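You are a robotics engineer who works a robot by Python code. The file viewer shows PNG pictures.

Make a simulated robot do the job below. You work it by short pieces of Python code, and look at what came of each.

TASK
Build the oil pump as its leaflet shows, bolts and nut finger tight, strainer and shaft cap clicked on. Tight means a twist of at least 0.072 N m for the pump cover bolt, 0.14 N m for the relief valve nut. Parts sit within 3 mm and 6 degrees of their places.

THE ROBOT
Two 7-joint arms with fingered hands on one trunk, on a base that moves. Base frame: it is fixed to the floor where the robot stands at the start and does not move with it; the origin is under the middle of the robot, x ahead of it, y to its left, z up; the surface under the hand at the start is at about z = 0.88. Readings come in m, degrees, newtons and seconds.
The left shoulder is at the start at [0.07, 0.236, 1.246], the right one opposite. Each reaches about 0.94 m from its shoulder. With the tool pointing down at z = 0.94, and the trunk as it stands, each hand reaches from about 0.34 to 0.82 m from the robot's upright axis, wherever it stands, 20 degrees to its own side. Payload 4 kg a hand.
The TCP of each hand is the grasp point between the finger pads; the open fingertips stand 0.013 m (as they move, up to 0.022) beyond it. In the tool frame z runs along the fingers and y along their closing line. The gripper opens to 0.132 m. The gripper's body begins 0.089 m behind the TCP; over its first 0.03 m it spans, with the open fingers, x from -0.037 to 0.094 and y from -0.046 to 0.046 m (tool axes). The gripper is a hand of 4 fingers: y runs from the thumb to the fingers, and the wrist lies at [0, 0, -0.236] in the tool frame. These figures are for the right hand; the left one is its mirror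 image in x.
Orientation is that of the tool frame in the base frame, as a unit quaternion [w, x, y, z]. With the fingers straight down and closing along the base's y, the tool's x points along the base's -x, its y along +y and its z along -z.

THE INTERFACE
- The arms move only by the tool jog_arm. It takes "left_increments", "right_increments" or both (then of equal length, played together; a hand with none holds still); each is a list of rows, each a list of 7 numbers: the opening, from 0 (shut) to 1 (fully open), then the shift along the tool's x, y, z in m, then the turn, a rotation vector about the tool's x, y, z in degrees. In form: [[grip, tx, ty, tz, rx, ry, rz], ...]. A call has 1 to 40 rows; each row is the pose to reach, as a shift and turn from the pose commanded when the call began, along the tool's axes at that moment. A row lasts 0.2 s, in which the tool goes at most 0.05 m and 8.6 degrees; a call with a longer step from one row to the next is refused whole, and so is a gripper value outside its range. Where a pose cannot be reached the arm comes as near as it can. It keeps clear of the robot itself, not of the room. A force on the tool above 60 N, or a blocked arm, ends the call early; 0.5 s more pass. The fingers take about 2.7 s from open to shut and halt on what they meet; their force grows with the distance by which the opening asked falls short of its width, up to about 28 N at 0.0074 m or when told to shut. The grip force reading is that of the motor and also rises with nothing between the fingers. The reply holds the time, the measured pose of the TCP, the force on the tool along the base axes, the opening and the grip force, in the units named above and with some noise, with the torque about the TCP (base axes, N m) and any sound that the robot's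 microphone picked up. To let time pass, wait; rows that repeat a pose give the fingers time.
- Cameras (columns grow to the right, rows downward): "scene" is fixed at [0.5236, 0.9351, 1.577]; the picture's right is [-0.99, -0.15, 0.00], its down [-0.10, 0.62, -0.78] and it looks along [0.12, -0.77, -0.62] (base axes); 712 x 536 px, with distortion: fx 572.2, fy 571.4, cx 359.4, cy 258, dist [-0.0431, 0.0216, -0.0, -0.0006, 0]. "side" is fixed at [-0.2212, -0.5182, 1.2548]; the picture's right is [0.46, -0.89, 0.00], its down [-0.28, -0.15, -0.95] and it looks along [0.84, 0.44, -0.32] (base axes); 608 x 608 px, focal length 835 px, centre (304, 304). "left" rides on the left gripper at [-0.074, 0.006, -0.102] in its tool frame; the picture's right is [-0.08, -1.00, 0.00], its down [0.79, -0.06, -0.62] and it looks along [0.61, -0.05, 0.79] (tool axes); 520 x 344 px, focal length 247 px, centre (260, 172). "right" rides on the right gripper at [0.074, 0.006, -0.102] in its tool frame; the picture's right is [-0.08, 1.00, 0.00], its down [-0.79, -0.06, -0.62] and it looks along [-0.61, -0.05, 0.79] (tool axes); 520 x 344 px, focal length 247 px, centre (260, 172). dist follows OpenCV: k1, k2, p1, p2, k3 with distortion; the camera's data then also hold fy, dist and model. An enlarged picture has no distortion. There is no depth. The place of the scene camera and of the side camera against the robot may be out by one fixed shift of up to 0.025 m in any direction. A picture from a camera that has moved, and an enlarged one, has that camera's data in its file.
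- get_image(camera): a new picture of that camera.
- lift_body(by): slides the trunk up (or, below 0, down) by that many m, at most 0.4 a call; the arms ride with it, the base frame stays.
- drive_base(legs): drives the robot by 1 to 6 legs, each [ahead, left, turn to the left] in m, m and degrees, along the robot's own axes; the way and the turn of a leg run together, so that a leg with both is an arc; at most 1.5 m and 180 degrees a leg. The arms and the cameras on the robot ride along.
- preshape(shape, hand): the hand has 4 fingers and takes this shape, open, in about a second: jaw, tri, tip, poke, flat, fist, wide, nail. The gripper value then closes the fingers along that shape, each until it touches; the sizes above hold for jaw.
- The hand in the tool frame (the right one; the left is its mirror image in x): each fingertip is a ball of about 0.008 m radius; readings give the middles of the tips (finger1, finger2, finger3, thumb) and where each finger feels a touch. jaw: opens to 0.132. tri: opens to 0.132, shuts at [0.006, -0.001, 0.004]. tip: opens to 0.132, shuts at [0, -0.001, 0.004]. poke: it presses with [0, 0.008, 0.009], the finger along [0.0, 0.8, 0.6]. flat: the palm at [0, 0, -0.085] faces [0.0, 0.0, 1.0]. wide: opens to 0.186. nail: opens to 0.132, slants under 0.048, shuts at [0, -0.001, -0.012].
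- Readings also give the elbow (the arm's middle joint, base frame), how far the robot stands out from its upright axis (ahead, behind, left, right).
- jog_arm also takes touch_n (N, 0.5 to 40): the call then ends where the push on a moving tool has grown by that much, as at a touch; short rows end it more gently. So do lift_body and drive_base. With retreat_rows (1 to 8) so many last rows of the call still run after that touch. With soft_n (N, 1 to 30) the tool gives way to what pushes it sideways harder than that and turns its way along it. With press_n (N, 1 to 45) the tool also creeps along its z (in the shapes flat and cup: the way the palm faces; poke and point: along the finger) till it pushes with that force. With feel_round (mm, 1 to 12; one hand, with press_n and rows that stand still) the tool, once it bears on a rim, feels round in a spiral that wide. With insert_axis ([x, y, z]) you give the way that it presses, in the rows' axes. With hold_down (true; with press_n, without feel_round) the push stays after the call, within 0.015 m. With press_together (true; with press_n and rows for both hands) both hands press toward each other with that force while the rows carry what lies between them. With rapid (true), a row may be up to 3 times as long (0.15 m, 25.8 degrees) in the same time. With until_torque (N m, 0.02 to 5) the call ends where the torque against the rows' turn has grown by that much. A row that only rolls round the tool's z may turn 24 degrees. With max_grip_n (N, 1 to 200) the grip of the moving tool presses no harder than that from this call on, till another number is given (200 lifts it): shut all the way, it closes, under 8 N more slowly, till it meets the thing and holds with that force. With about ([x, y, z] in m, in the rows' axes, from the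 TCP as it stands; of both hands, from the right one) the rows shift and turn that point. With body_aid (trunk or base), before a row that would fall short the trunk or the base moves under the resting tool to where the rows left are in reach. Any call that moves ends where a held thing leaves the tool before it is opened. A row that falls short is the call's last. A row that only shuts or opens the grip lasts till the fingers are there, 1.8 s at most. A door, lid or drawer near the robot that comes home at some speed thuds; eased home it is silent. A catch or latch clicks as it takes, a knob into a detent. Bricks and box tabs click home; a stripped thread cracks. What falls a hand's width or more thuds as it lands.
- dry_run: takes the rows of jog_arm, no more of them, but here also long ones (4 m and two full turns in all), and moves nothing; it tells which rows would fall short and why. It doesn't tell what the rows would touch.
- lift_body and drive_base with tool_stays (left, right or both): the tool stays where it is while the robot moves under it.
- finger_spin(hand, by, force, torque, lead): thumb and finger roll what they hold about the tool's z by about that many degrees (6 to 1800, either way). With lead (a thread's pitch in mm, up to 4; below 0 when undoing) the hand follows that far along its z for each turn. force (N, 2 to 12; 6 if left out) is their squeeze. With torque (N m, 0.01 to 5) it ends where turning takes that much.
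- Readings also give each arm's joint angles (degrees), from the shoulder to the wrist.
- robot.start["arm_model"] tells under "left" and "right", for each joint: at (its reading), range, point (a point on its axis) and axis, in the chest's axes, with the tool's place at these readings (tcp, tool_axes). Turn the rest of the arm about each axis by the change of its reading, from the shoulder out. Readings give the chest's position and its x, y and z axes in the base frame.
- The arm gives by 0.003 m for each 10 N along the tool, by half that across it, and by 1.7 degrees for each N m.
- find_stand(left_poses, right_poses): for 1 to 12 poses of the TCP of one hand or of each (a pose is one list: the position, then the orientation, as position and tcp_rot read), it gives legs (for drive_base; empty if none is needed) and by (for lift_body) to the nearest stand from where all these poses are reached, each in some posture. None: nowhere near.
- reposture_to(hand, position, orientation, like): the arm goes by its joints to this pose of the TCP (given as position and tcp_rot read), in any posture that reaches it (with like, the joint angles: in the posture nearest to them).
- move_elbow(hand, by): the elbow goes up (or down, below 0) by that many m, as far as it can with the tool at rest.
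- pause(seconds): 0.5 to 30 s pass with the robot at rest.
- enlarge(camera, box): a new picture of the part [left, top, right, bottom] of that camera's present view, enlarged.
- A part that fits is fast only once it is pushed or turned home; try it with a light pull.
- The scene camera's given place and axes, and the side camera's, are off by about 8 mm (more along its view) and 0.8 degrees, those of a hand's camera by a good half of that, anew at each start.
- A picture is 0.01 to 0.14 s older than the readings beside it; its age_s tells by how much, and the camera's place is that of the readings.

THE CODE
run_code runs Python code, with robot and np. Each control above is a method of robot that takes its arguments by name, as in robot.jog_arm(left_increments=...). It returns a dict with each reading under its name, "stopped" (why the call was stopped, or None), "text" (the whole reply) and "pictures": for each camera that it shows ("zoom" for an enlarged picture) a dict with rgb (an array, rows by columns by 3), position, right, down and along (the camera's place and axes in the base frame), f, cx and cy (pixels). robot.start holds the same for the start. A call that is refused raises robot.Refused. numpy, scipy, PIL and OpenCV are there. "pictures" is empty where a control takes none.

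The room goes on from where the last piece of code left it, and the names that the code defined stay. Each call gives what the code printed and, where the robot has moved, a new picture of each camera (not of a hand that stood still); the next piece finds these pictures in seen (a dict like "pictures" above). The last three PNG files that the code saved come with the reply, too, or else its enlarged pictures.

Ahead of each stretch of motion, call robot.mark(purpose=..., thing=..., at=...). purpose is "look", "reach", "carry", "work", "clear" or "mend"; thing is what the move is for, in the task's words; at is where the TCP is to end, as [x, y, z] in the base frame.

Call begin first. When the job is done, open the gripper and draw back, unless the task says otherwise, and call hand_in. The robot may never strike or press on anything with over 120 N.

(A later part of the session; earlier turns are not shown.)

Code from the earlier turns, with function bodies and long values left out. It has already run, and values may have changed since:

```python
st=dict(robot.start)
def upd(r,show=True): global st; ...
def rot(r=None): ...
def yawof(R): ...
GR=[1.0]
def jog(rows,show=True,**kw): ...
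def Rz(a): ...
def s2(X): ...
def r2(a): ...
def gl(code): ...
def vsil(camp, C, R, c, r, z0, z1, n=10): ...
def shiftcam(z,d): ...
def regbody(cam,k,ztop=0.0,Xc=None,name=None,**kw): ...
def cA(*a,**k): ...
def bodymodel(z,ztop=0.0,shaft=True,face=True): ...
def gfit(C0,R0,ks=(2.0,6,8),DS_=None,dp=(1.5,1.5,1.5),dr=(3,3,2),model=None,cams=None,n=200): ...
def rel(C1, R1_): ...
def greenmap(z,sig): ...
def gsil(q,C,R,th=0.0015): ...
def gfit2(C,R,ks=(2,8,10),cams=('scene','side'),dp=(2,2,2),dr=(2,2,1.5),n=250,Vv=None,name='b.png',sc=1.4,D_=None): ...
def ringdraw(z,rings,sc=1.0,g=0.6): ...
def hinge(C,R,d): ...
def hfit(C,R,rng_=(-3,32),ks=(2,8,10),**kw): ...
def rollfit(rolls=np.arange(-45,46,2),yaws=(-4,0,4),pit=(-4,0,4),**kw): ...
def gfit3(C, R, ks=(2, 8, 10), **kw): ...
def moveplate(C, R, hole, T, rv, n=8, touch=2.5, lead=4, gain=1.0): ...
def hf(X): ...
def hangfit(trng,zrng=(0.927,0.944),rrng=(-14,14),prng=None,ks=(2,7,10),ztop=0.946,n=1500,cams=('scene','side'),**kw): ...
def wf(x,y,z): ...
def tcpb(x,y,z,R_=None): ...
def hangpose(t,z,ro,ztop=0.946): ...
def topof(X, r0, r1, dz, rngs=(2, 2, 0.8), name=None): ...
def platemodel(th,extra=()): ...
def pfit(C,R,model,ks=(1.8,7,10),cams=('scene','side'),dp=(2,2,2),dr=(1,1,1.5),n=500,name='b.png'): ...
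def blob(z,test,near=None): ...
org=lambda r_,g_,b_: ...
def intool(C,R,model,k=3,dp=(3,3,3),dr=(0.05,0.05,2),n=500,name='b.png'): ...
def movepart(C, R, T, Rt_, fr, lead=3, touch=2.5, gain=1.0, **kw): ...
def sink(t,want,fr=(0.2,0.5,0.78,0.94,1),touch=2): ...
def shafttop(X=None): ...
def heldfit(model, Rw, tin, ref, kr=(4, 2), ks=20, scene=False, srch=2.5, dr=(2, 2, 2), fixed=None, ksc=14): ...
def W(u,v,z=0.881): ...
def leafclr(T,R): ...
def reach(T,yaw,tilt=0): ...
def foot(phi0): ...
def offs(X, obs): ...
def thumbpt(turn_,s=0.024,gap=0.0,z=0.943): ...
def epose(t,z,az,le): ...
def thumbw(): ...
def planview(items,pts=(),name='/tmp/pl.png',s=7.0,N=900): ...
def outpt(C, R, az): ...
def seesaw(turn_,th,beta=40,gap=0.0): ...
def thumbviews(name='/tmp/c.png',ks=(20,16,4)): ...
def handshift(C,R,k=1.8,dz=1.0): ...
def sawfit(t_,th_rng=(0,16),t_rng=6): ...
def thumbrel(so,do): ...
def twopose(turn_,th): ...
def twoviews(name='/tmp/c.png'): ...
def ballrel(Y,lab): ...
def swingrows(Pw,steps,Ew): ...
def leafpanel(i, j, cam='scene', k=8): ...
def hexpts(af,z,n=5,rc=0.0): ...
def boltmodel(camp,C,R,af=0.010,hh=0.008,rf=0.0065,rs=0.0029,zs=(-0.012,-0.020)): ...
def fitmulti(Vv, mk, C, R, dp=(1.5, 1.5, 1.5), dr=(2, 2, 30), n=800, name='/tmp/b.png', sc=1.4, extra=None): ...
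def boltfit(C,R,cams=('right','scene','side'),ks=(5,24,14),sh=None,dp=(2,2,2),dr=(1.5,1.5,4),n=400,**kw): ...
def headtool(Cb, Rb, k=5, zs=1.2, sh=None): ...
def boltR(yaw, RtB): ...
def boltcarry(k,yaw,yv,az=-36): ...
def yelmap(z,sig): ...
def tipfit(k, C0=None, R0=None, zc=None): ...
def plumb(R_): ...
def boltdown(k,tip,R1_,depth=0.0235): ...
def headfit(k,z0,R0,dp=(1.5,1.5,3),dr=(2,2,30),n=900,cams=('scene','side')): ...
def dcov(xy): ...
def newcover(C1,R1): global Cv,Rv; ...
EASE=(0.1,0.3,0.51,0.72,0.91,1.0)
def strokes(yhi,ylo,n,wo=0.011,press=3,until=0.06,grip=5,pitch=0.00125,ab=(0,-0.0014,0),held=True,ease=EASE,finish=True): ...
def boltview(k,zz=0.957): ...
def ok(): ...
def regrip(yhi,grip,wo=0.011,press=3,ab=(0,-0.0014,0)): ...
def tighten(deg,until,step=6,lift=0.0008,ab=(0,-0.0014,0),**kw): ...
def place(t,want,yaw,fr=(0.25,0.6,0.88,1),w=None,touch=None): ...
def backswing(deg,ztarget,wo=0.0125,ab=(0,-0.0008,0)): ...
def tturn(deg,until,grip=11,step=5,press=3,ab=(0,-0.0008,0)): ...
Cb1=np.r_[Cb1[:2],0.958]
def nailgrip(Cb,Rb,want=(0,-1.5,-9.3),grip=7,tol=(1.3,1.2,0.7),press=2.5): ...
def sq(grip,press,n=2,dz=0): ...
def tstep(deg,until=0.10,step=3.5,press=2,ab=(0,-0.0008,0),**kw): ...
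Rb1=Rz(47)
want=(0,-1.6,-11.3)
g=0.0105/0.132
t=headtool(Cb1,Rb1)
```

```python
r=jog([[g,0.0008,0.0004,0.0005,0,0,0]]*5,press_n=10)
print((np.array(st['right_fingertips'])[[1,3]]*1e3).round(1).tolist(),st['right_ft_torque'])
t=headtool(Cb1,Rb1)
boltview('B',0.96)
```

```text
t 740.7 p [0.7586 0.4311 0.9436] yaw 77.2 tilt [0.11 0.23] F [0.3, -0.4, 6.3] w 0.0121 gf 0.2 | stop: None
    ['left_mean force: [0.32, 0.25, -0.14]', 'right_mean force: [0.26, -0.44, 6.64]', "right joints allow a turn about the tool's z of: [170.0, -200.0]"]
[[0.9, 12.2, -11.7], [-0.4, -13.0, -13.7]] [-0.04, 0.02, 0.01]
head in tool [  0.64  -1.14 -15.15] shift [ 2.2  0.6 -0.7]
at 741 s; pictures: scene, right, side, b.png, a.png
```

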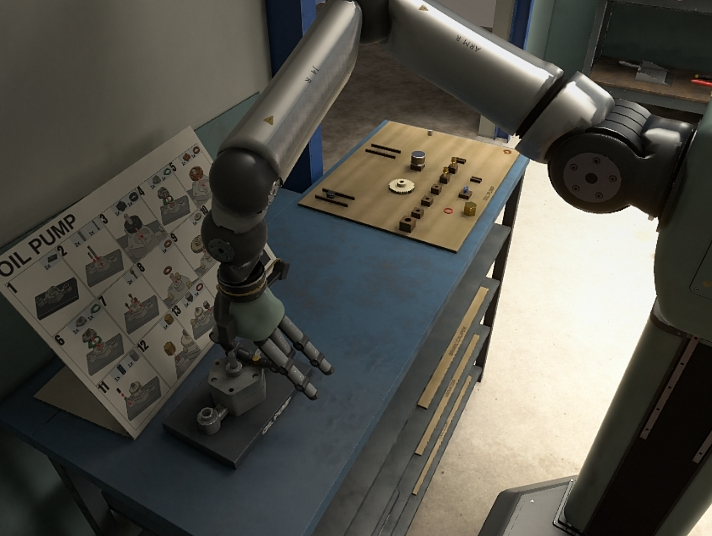

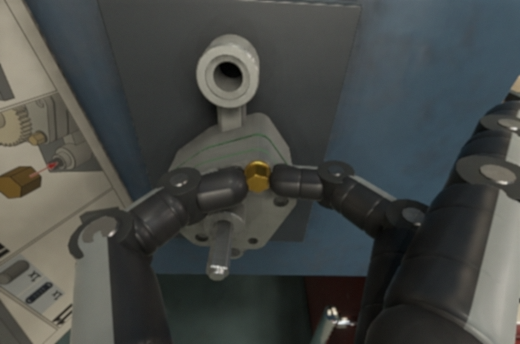

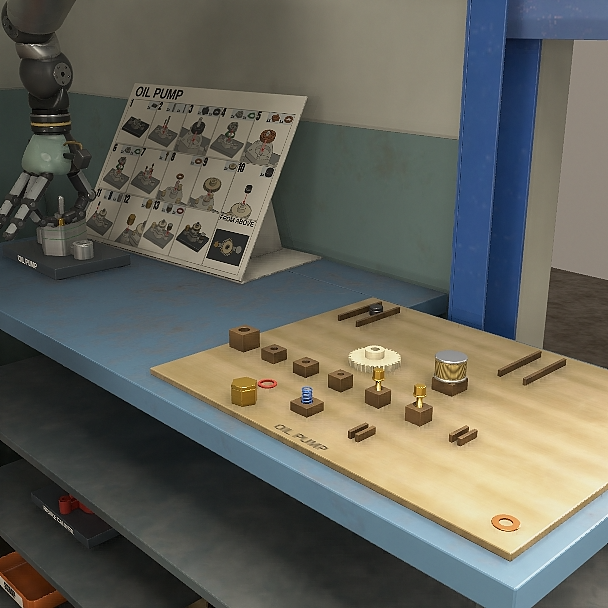

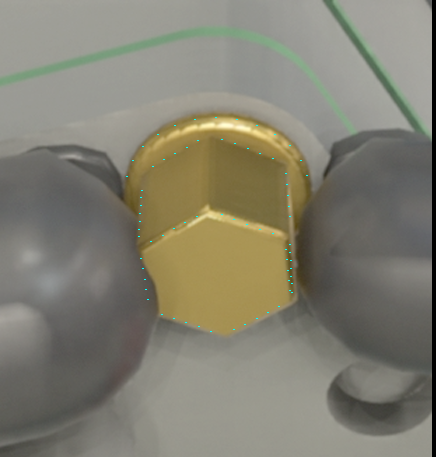

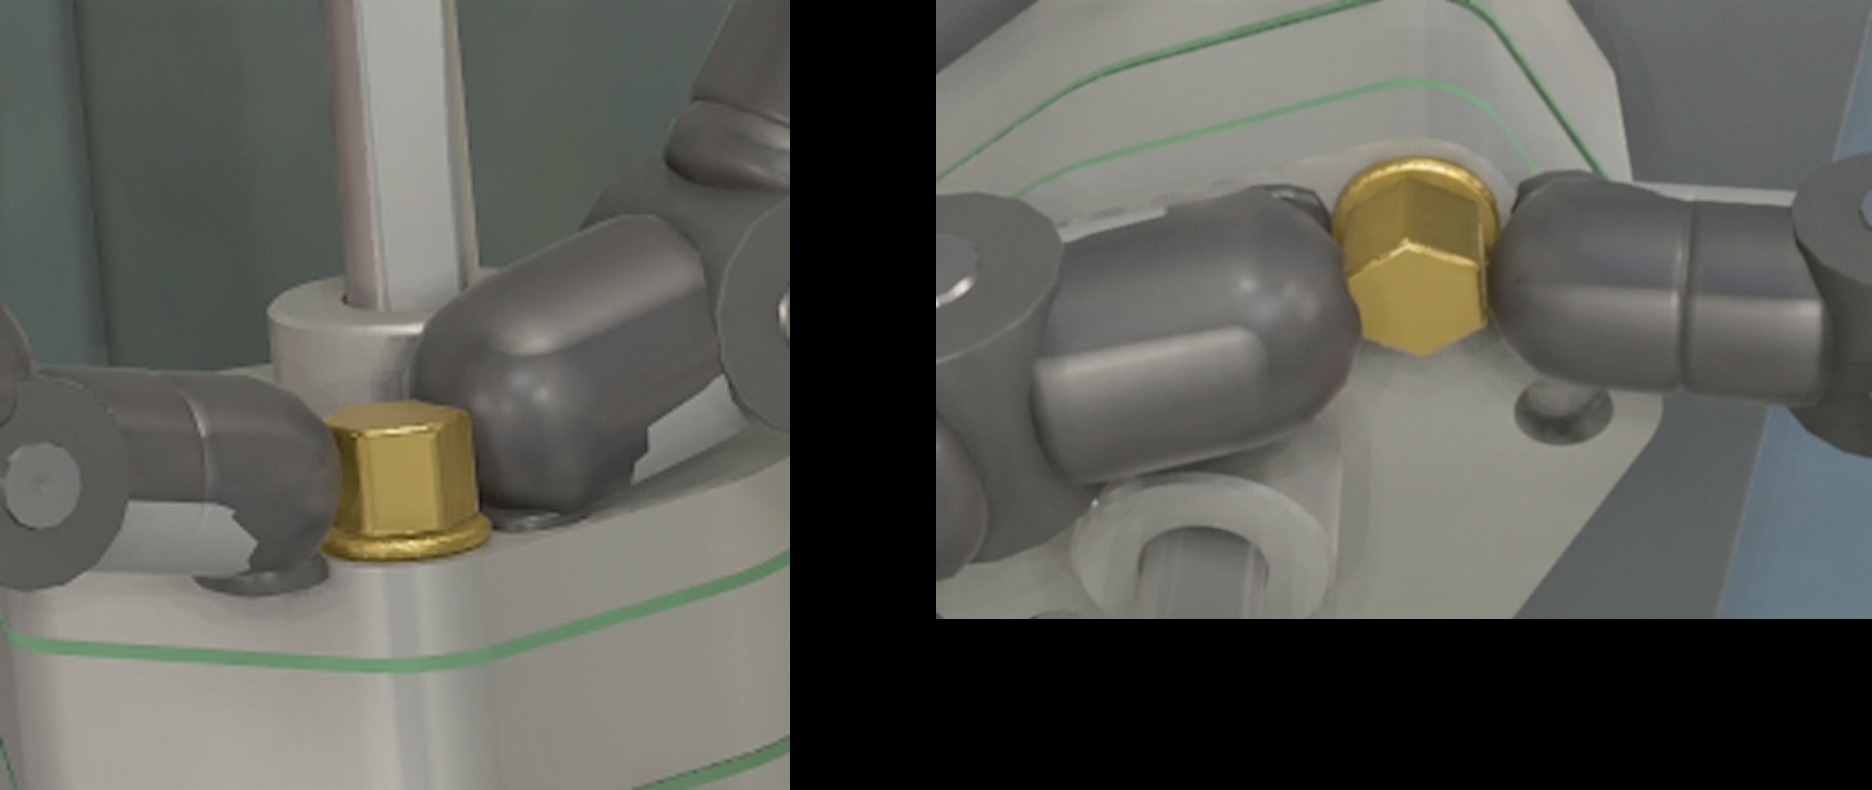

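```python
for gN in (5,10,16):
    r=sq(gN,10,2,0.0)
    if st['right_grip_width']<0.002: break
t=headtool(Cb1,Rb1)
boltview('B',0.96)
```

```text
t 741.9 p [0.7589 0.4323 0.9438] yaw 77.2 tilt [-0.05  0.25] F [-0.4, -0.6, 8.8] w 0.0054 gf 5.2 | stop: None
    ['left_mean force: [-0.01, -0.07, 0.0]', 'right_mean force: [-0.77, -0.77, 9.61]', "right joints allow a turn about the tool's z of: [170.0, -200.0]"]
rose 0.2 [-0.01, -0.12, -0.02] [[0.2, 6.9, -12.9], [0.4, -10.5, -15.1]]
t 743.0 p [0.7583 0.431  0.9405] yaw 77.1 tilt [-0.21  0.27] F [-0.8, -0.8, 10.2] w 0.0041 gf 9.6 | stop: None
    ['left_mean force: [0.18, -0.29, 0.11]', 'right_mean force: [-0.17, -0.67, 8.38]', "right joints allow a turn about the tool's z of: [170.0, -200.0]"]
rose -3.3 [0.02, 0.15, 0.02] [[0.4, 6.0, -13.5], [0.3, -9.4, -15.8]]
t 744.1 p [0.758  0.4312 0.9405] yaw 77.1 tilt [-0.21  0.27] F [0.0, -0.9, 10.5] w 0.0036 gf 16.4 | stop: None
    ['left_mean force: [0.12, 0.11, -0.13]', 'right_mean force: [0.09, -0.88, 9.88]', "right joints allow a turn about the tool's z of: [170.0, -200.0]"]
rose 0.0 [0.02, 0.13, 0.01] [[0.4, 6.0, -13.5], [0.3, -9.4, -15.8]]
head in tool [  3.23  -4.07 -17.94] shift [ 0.5  3.7 -0.4]
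at 747 s; pictures: scene, right, side, b.png, a.png
```

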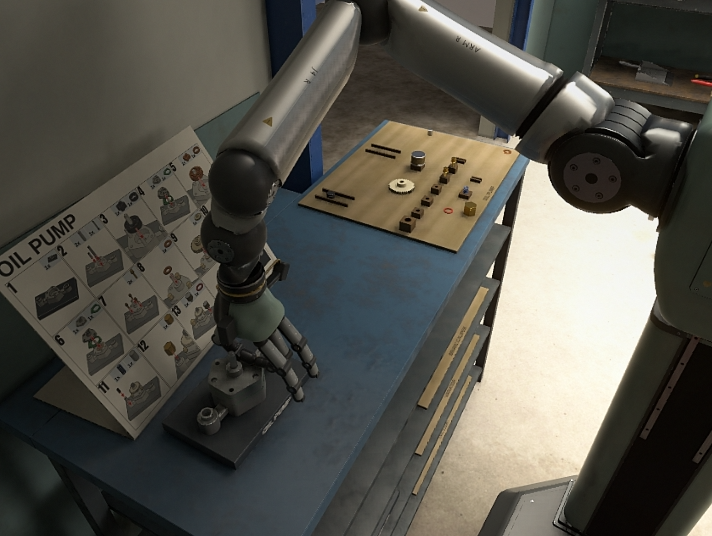

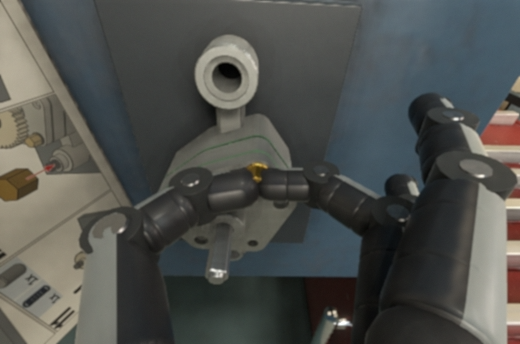

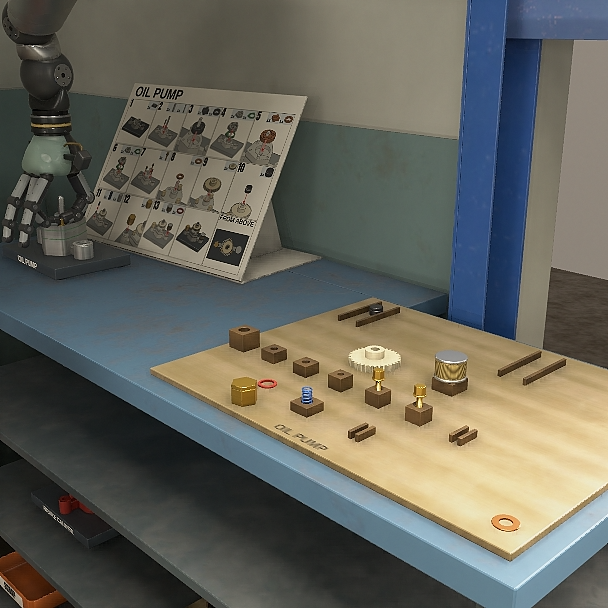

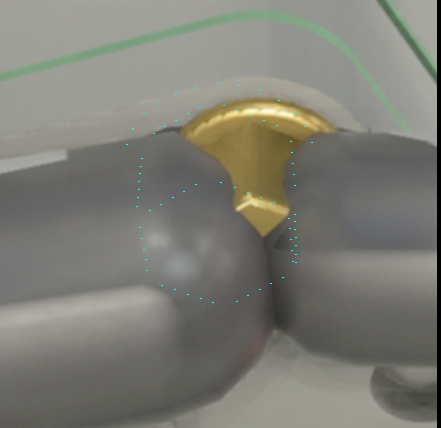

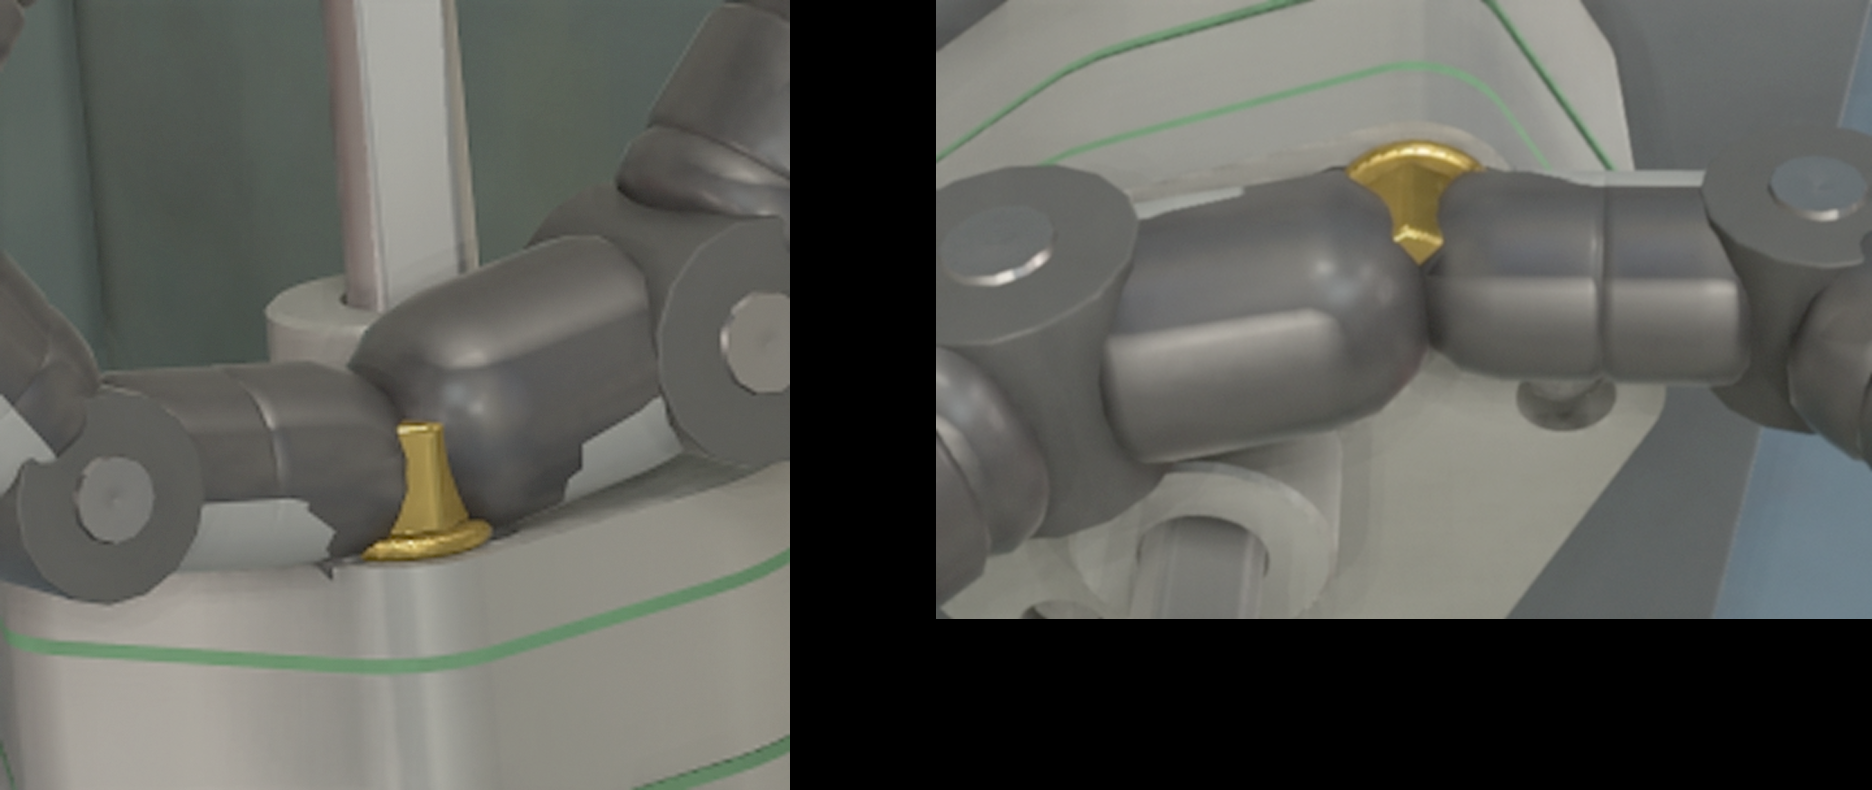

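```python
robot.mark(purpose='work',thing='pump cover bolt',at=[0.758,0.431,0.941])
r=tstep(15,until=0.12,press=8,ab=(0,-0.0015,0))
boltview('B',0.96)
```

```text
t 749.5 p [0.7583 0.4309 0.9407] yaw 61.9 tilt [0.24 0.28] F [-0.4, -1.5, 9.4] w 0.0035 gf 15.8 | stop: None
    ['right_touch: [-, [0.0001, 0.0054, -0.0127], -, [0.0006, -0.0064, -0.013]]', "right joints allow a turn about the tool's z of: [150.0, -210.0]"]
torque [0.06, 0.17, 0.0] [[0.4, 6.0, -13.5], [-0.1, -8.8, -15.2]]
at 751 s; pictures: scene, right, side, a.png
```

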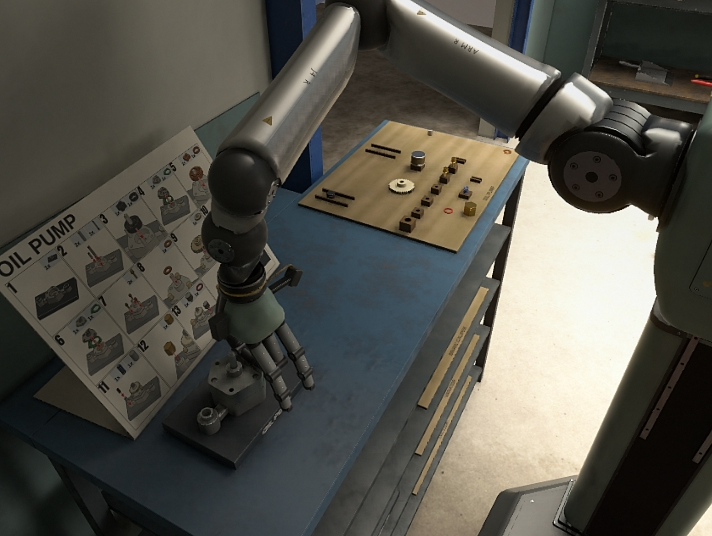

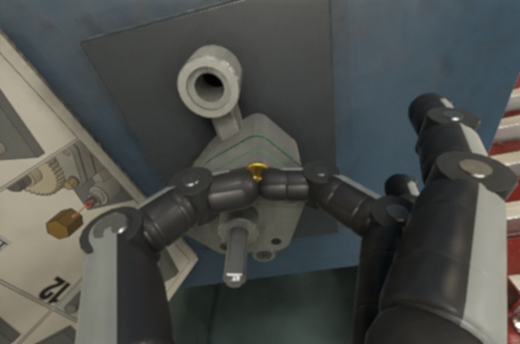

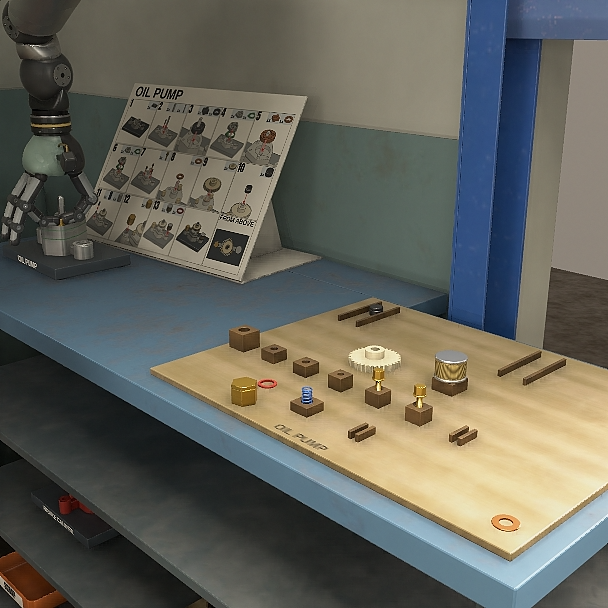

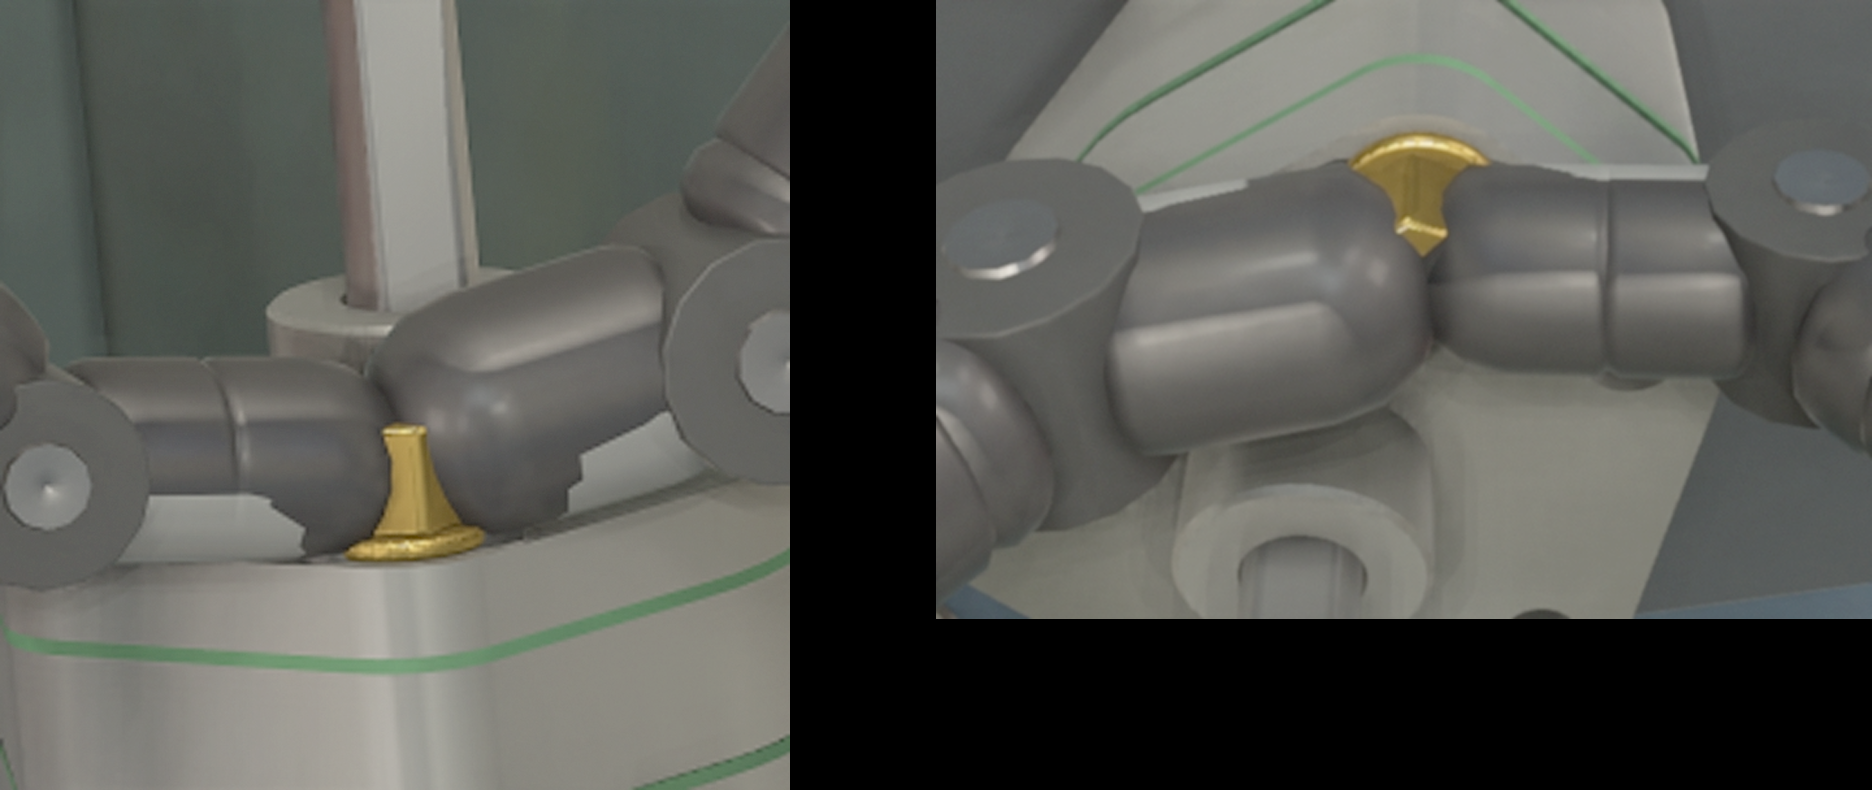

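```python
r=tstep(42,until=0.09,step=5,press=8,ab=(0,-0.0015,0))
boltview('B',0.96)
```

```text
t 756.6 p [0.7597 0.4332 0.9423] yaw 20.5 tilt [0.28 0.4 ] F [-0.4, -1.8, 8.8] w 0.0032 gf 15.9 | stop: None
    ['right_touch: [-, [-0.0002, 0.0024, -0.0136], -, [0.0001, -0.0073, -0.0135]]', "right joints allow a turn about the tool's z of: [110.0, -250.0]"]
torque [0.01, 0.0, 0.06] [[-0.3, 5.1, -14.5], [0.1, -10.4, -15.5]]
at 758 s; pictures: scene, right, side, a.png
```

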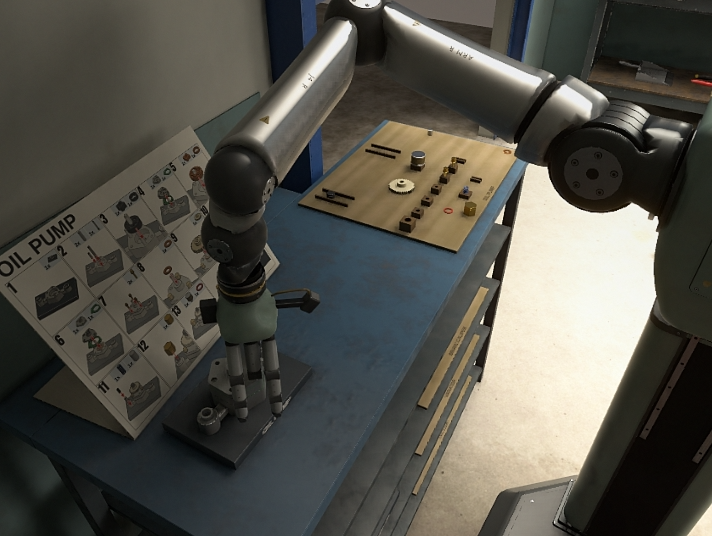

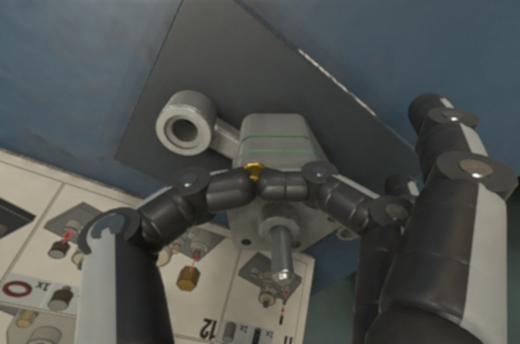

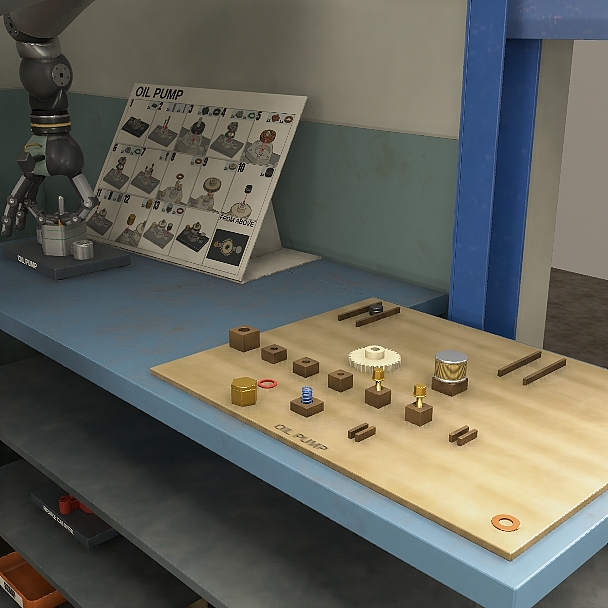

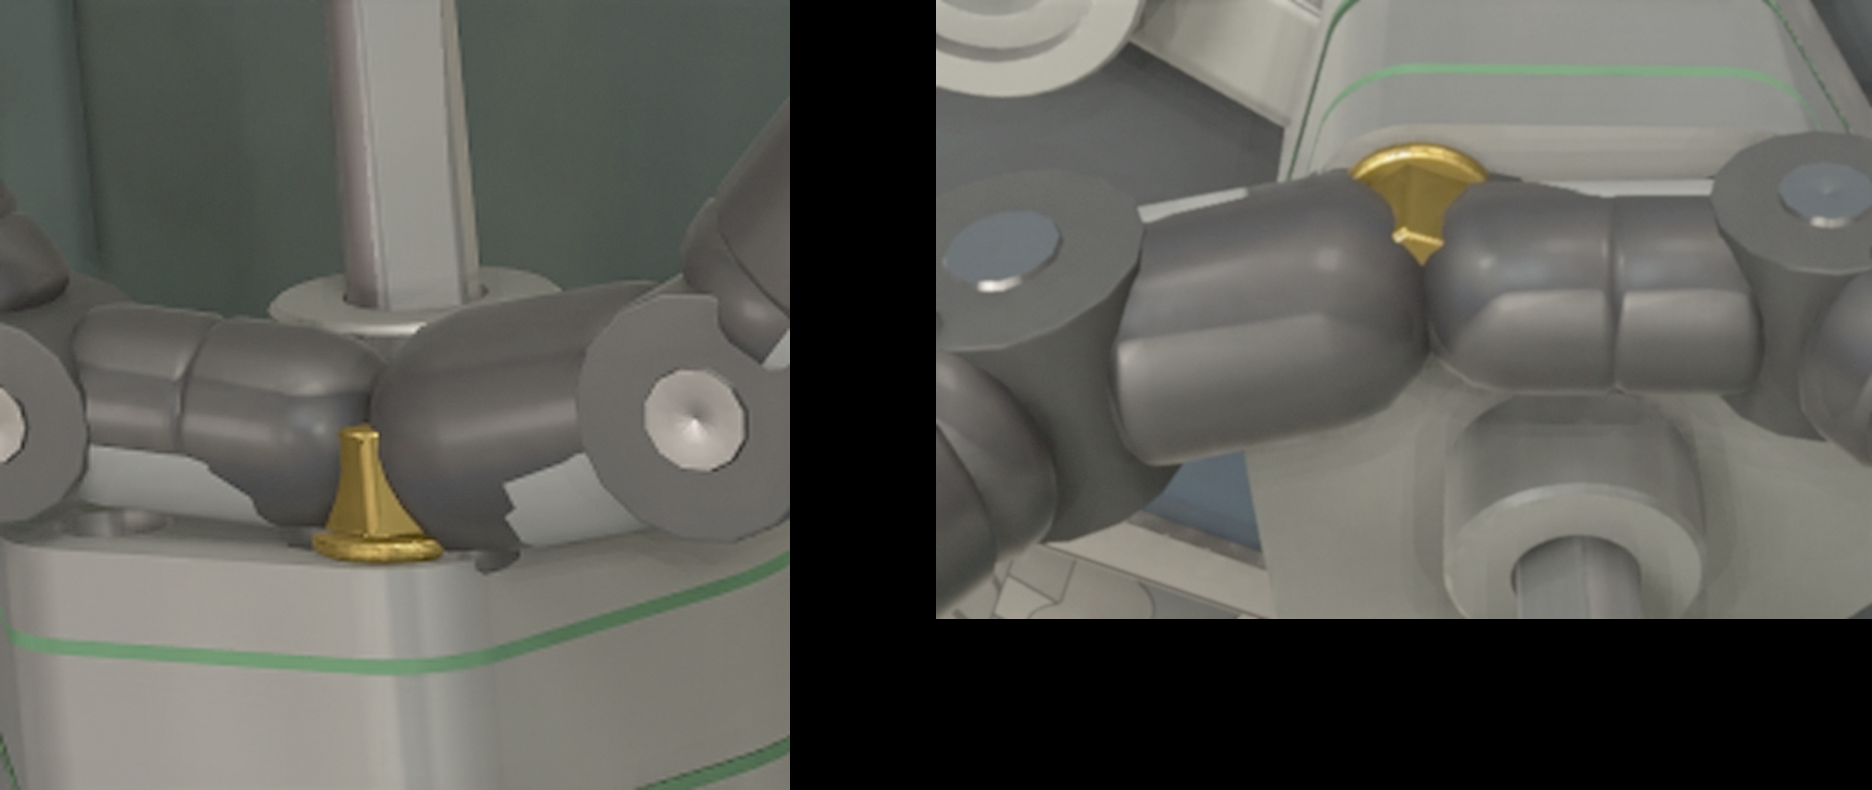

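```python
def tq(n=3):
    v=[st['right_ft_torque'][2]]
    for i in range(n): upd(robot.pause(seconds=0.5),False);v.append(st['right_ft_torque'][2])
    print('tz',v,round(float(np.mean(v)),3),'F',st['right_ft_force']);return float(np.mean(v))
r=tstep(6,until=0.09,step=3,press=8,ab=(0,-0.0015,0));tq(2)
boltview('B',0.96)
```

```text
t 762.0 p [0.7599 0.433  0.9424] yaw 14.7 tilt [0.33 0.16] F [0.5, -2.0, 9.6] w 0.0031 gf 16.4 | stop: None
    ['right_touch: [-, [-0.0003, 0.0024, -0.0135], -, [0.0, -0.0062, -0.0125]]', "right joints allow a turn about the tool's z of: [110.0, -260.0]"]
torque [0.05, -0.01, 0.12] [[-0.3, 5.1, -14.5], [0.1, -10.4, -15.5]]
tz [0.12, 0.05, 0.08] 0.083 F [-0.5, 0.1, 7.9]
at 763 s; pictures: scene, right, side, a.png
```

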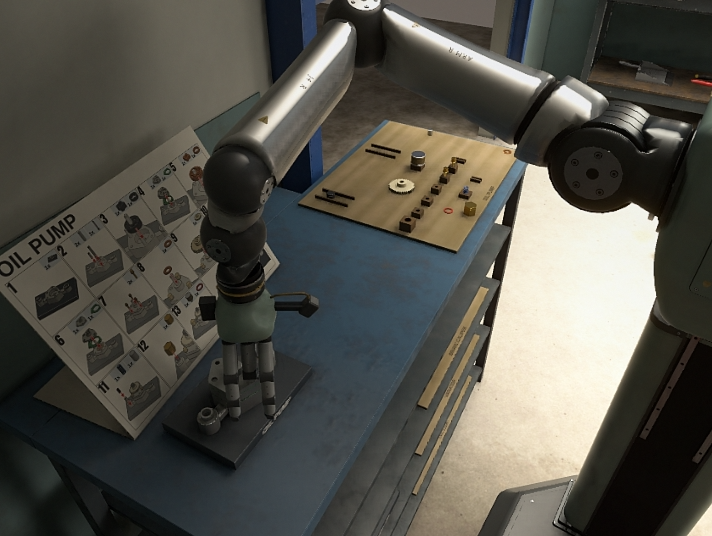

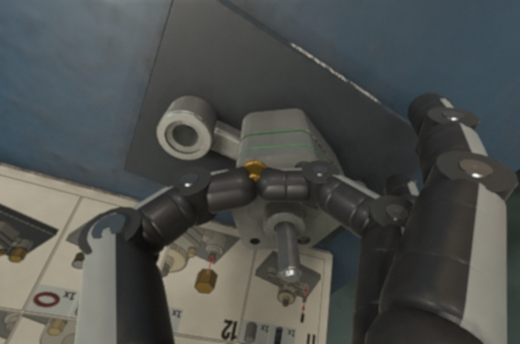

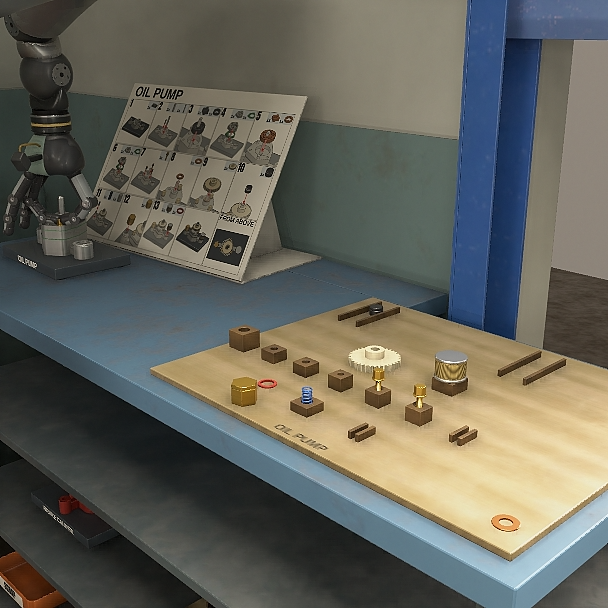

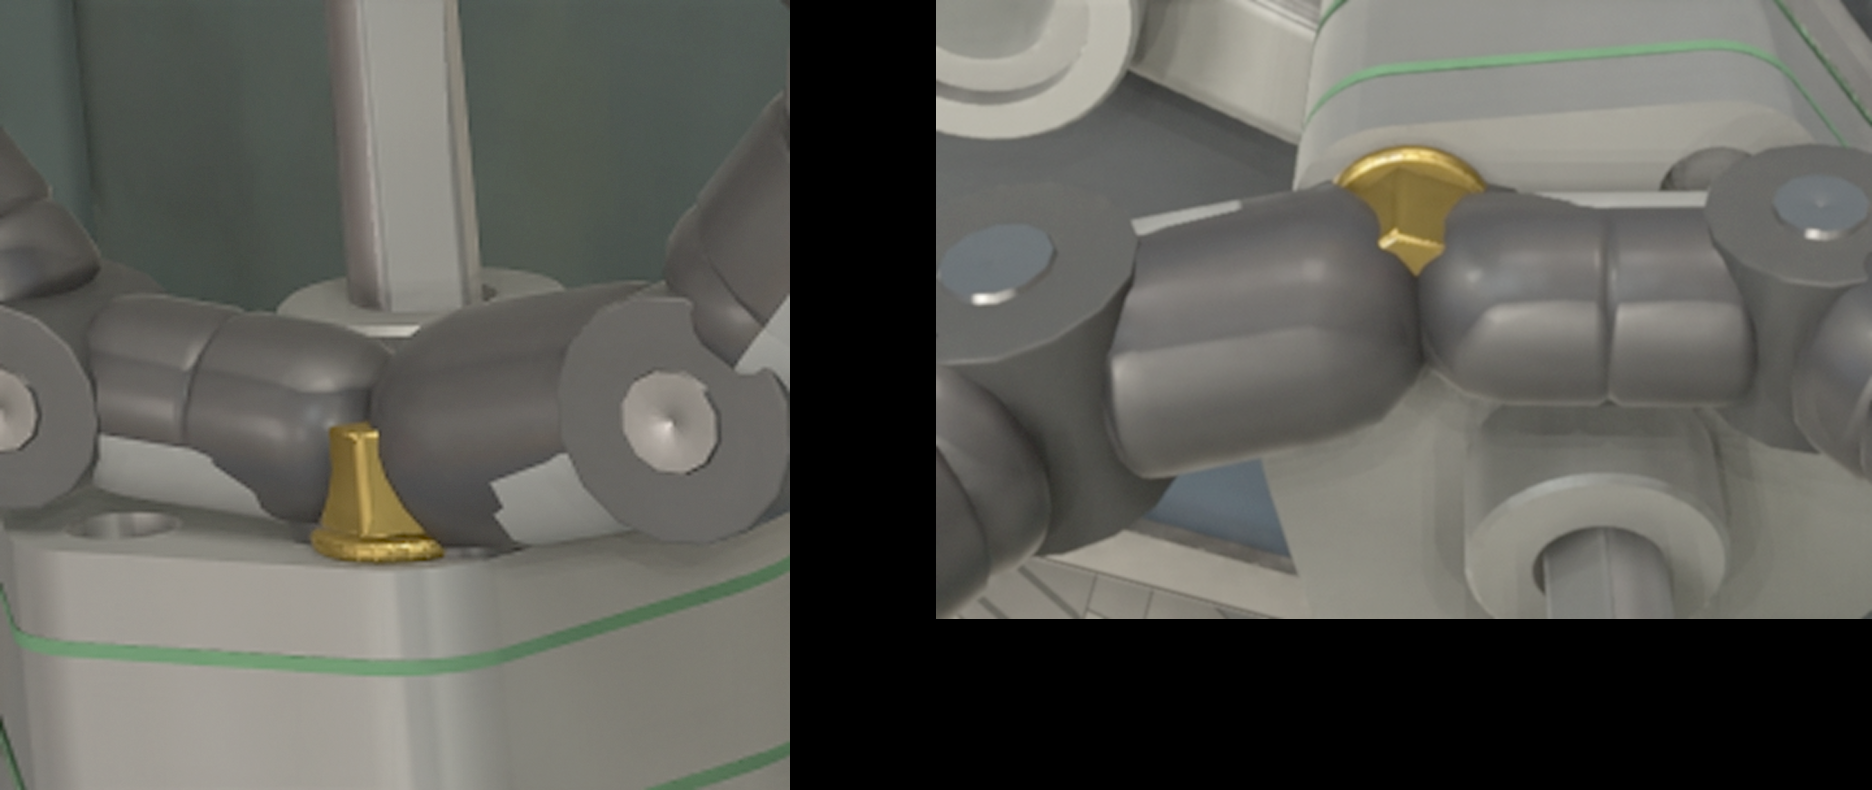

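```python
def deepback(deg,lift=0.007,wo=0.0135,ab=(0,-0.0015,0)):
    g=wo/0.132;g2=0.0108/0.132;GR[0]=g2;fr=EASE if deg>75 else (0.2,0.5,0.8,1)
    rows=[[g,0,0,-lift*0.5,0,0,0],[g,0,0,-lift,0,0,0]]+[[g if f<1 else g2,0,0,-lift,0,0,float(-deg*f)] for f in fr]
    return jog(rows,about=list(ab))
def deepgrip(Cb,Rb,steps=(6,16),press=10):
    t=headtool(Cb,Rb);d=(t*1e3-[0,-1.4,0])*1e-3*0.6
    r=jog([[GR[0],float(d[0]),float(d[1]),0.0005,0,0,0]]*5,press_n=press);t=headtool(Cb,Rb)
    if abs(t[0])>0.0018 or abs(t[1]+0.0014)>0.002 or t[2]>-0.0135: raise RuntimeError('off')
    for gN in steps:
        r=sq(gN,press,2,0.0)
        if st['right_grip_width']<0.002: raise RuntimeError('grip')
deepback(67,lift=0.009);Rb1=Rz(yawof(rot())+90)
deepgrip(Cb1,Rb1)
boltview('B',0.96)
```

```text
t 764.6 p [0.7574 0.4313 0.947 ] yaw 81.1 tilt [-0.16  0.01] F [-0.6, -0.5, 0.2] w 0.0112 gf 0.0 | stop: None
    ["right joints allow a turn about the tool's z of: [170.0, -190.0]"]
head in tool [  0.35  -1.39 -11.75] shift [ 3.   0.  -0.7]
t 766.1 p [0.7589 0.432  0.9415] yaw 81.1 tilt [0.25 0.06] F [0.3, -0.7, 8.0] w 0.0075 gf 2.8 | stop: None
    ['left_mean force: [0.01, -0.01, 0.01]', 'right_mean force: [-0.12, -0.45, 7.3]', "right joints allow a turn about the tool's z of: [170.0, -190.0]"]
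head in tool [  0.94  -0.24 -17.47] shift [ 2.9 -0.3 -1. ]
t 767.1 p [0.7586 0.4323 0.9417] yaw 80.9 tilt [0.1  0.24] F [-0.8, -0.6, 8.3] w 0.0049 gf 6.1 | stop: None
    ['left_mean force: [-0.38, -0.19, 0.1]', 'right_mean force: [-0.69, -0.59, 7.62]', "right joints allow a turn about the tool's z of: [170.0, -190.0]"]
rose 0.2 [0.07, 0.12, -0.03] [[0.6, 6.3, -14.2], [0.6, -8.7, -15.1]]
t 768.0 p [0.7586 0.4316 0.9416] yaw 80.8 tilt [-0.22  0.26] F [-0.1, -0.4, 9.7] w 0.0042 gf 15.4 | stop: None
    ['left_mean force: [-0.13, 0.06, -0.27]', 'right_mean force: [-0.43, -0.29, 8.65]', "right joints allow a turn about the tool's z of: [170.0, -190.0]"]
rose -0.1 [0.04, 0.23, -0.05] [[-0.2, 6.5, -14.4], [0.0, -7.9, -15.3]]
at 768 s; pictures: scene, right, side, b.png, a.png
```

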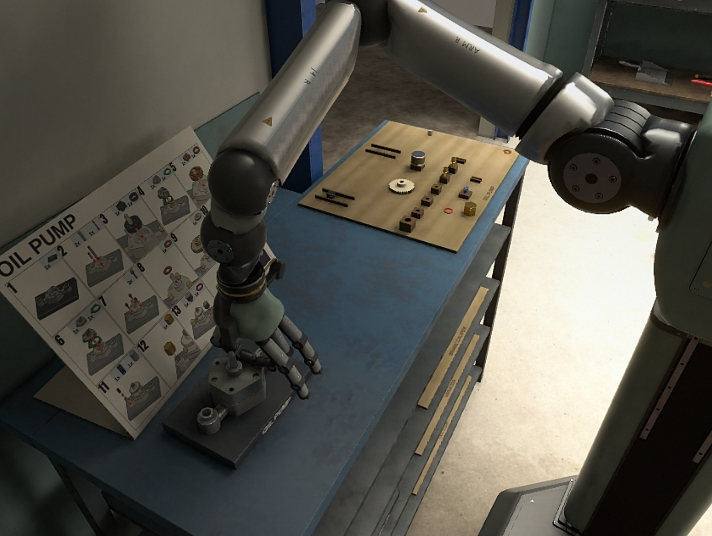

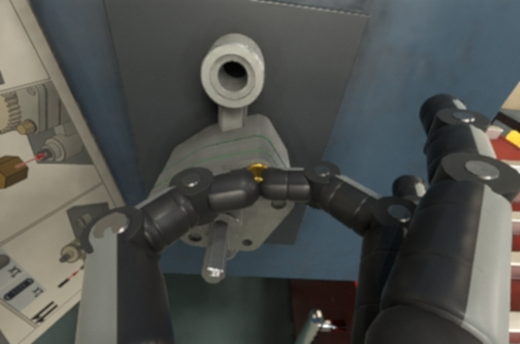

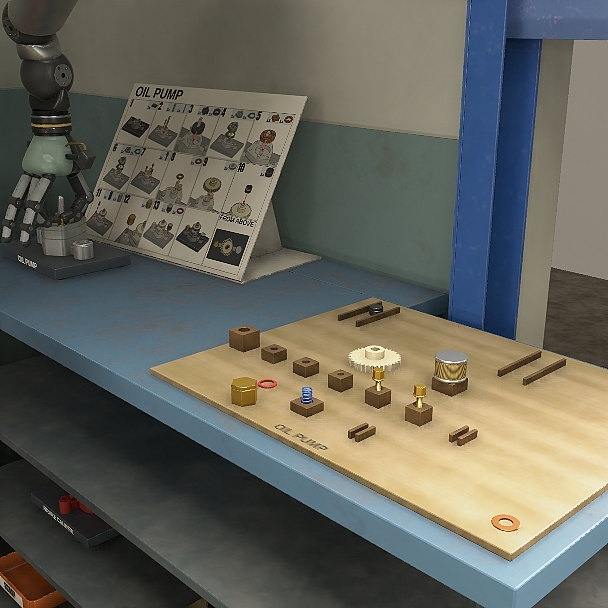

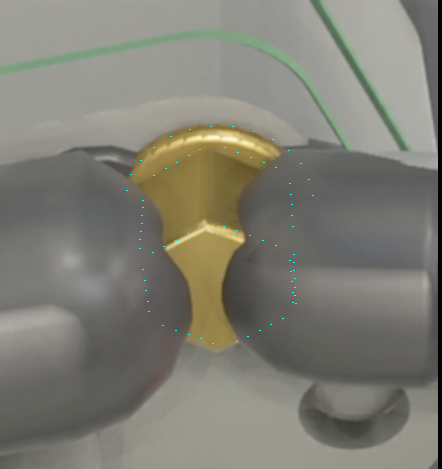

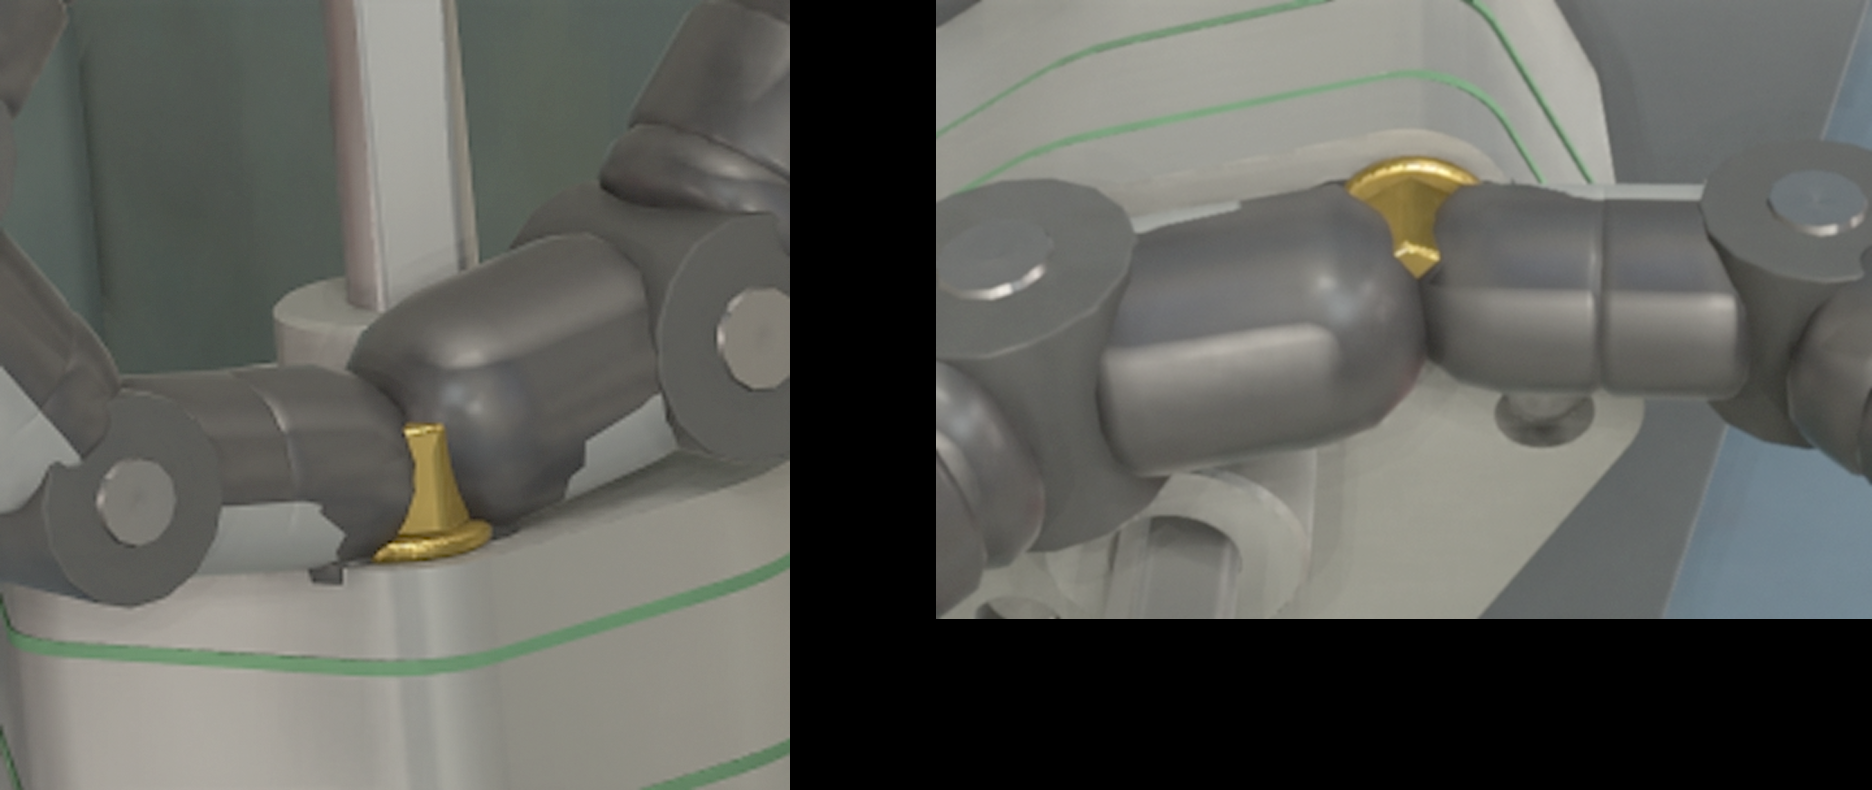

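```python
r=tstep(20,until=0.15,step=4,press=7,ab=(0,-0.001,0));tq(2)
boltview('B',0.96)
```

```text
t 769.7 p [0.759  0.4318 0.9418] yaw 61.6 tilt [-0.23  0.39] F [-0.5, -1.3, 8.8] w 0.0034 gf 16.6 | stop: None
    ["right joints allow a turn about the tool's z of: [150.0, -210.0]"]
torque [0.15, 0.3, -0.01] [[-0.2, 6.5, -14.4], [0.2, -7.6, -14.8]]
tz [-0.01, 0.03, 0.07] 0.03 F [1.2, -1.7, 9.2]
at 771 s; pictures: scene, right, side, a.png
```

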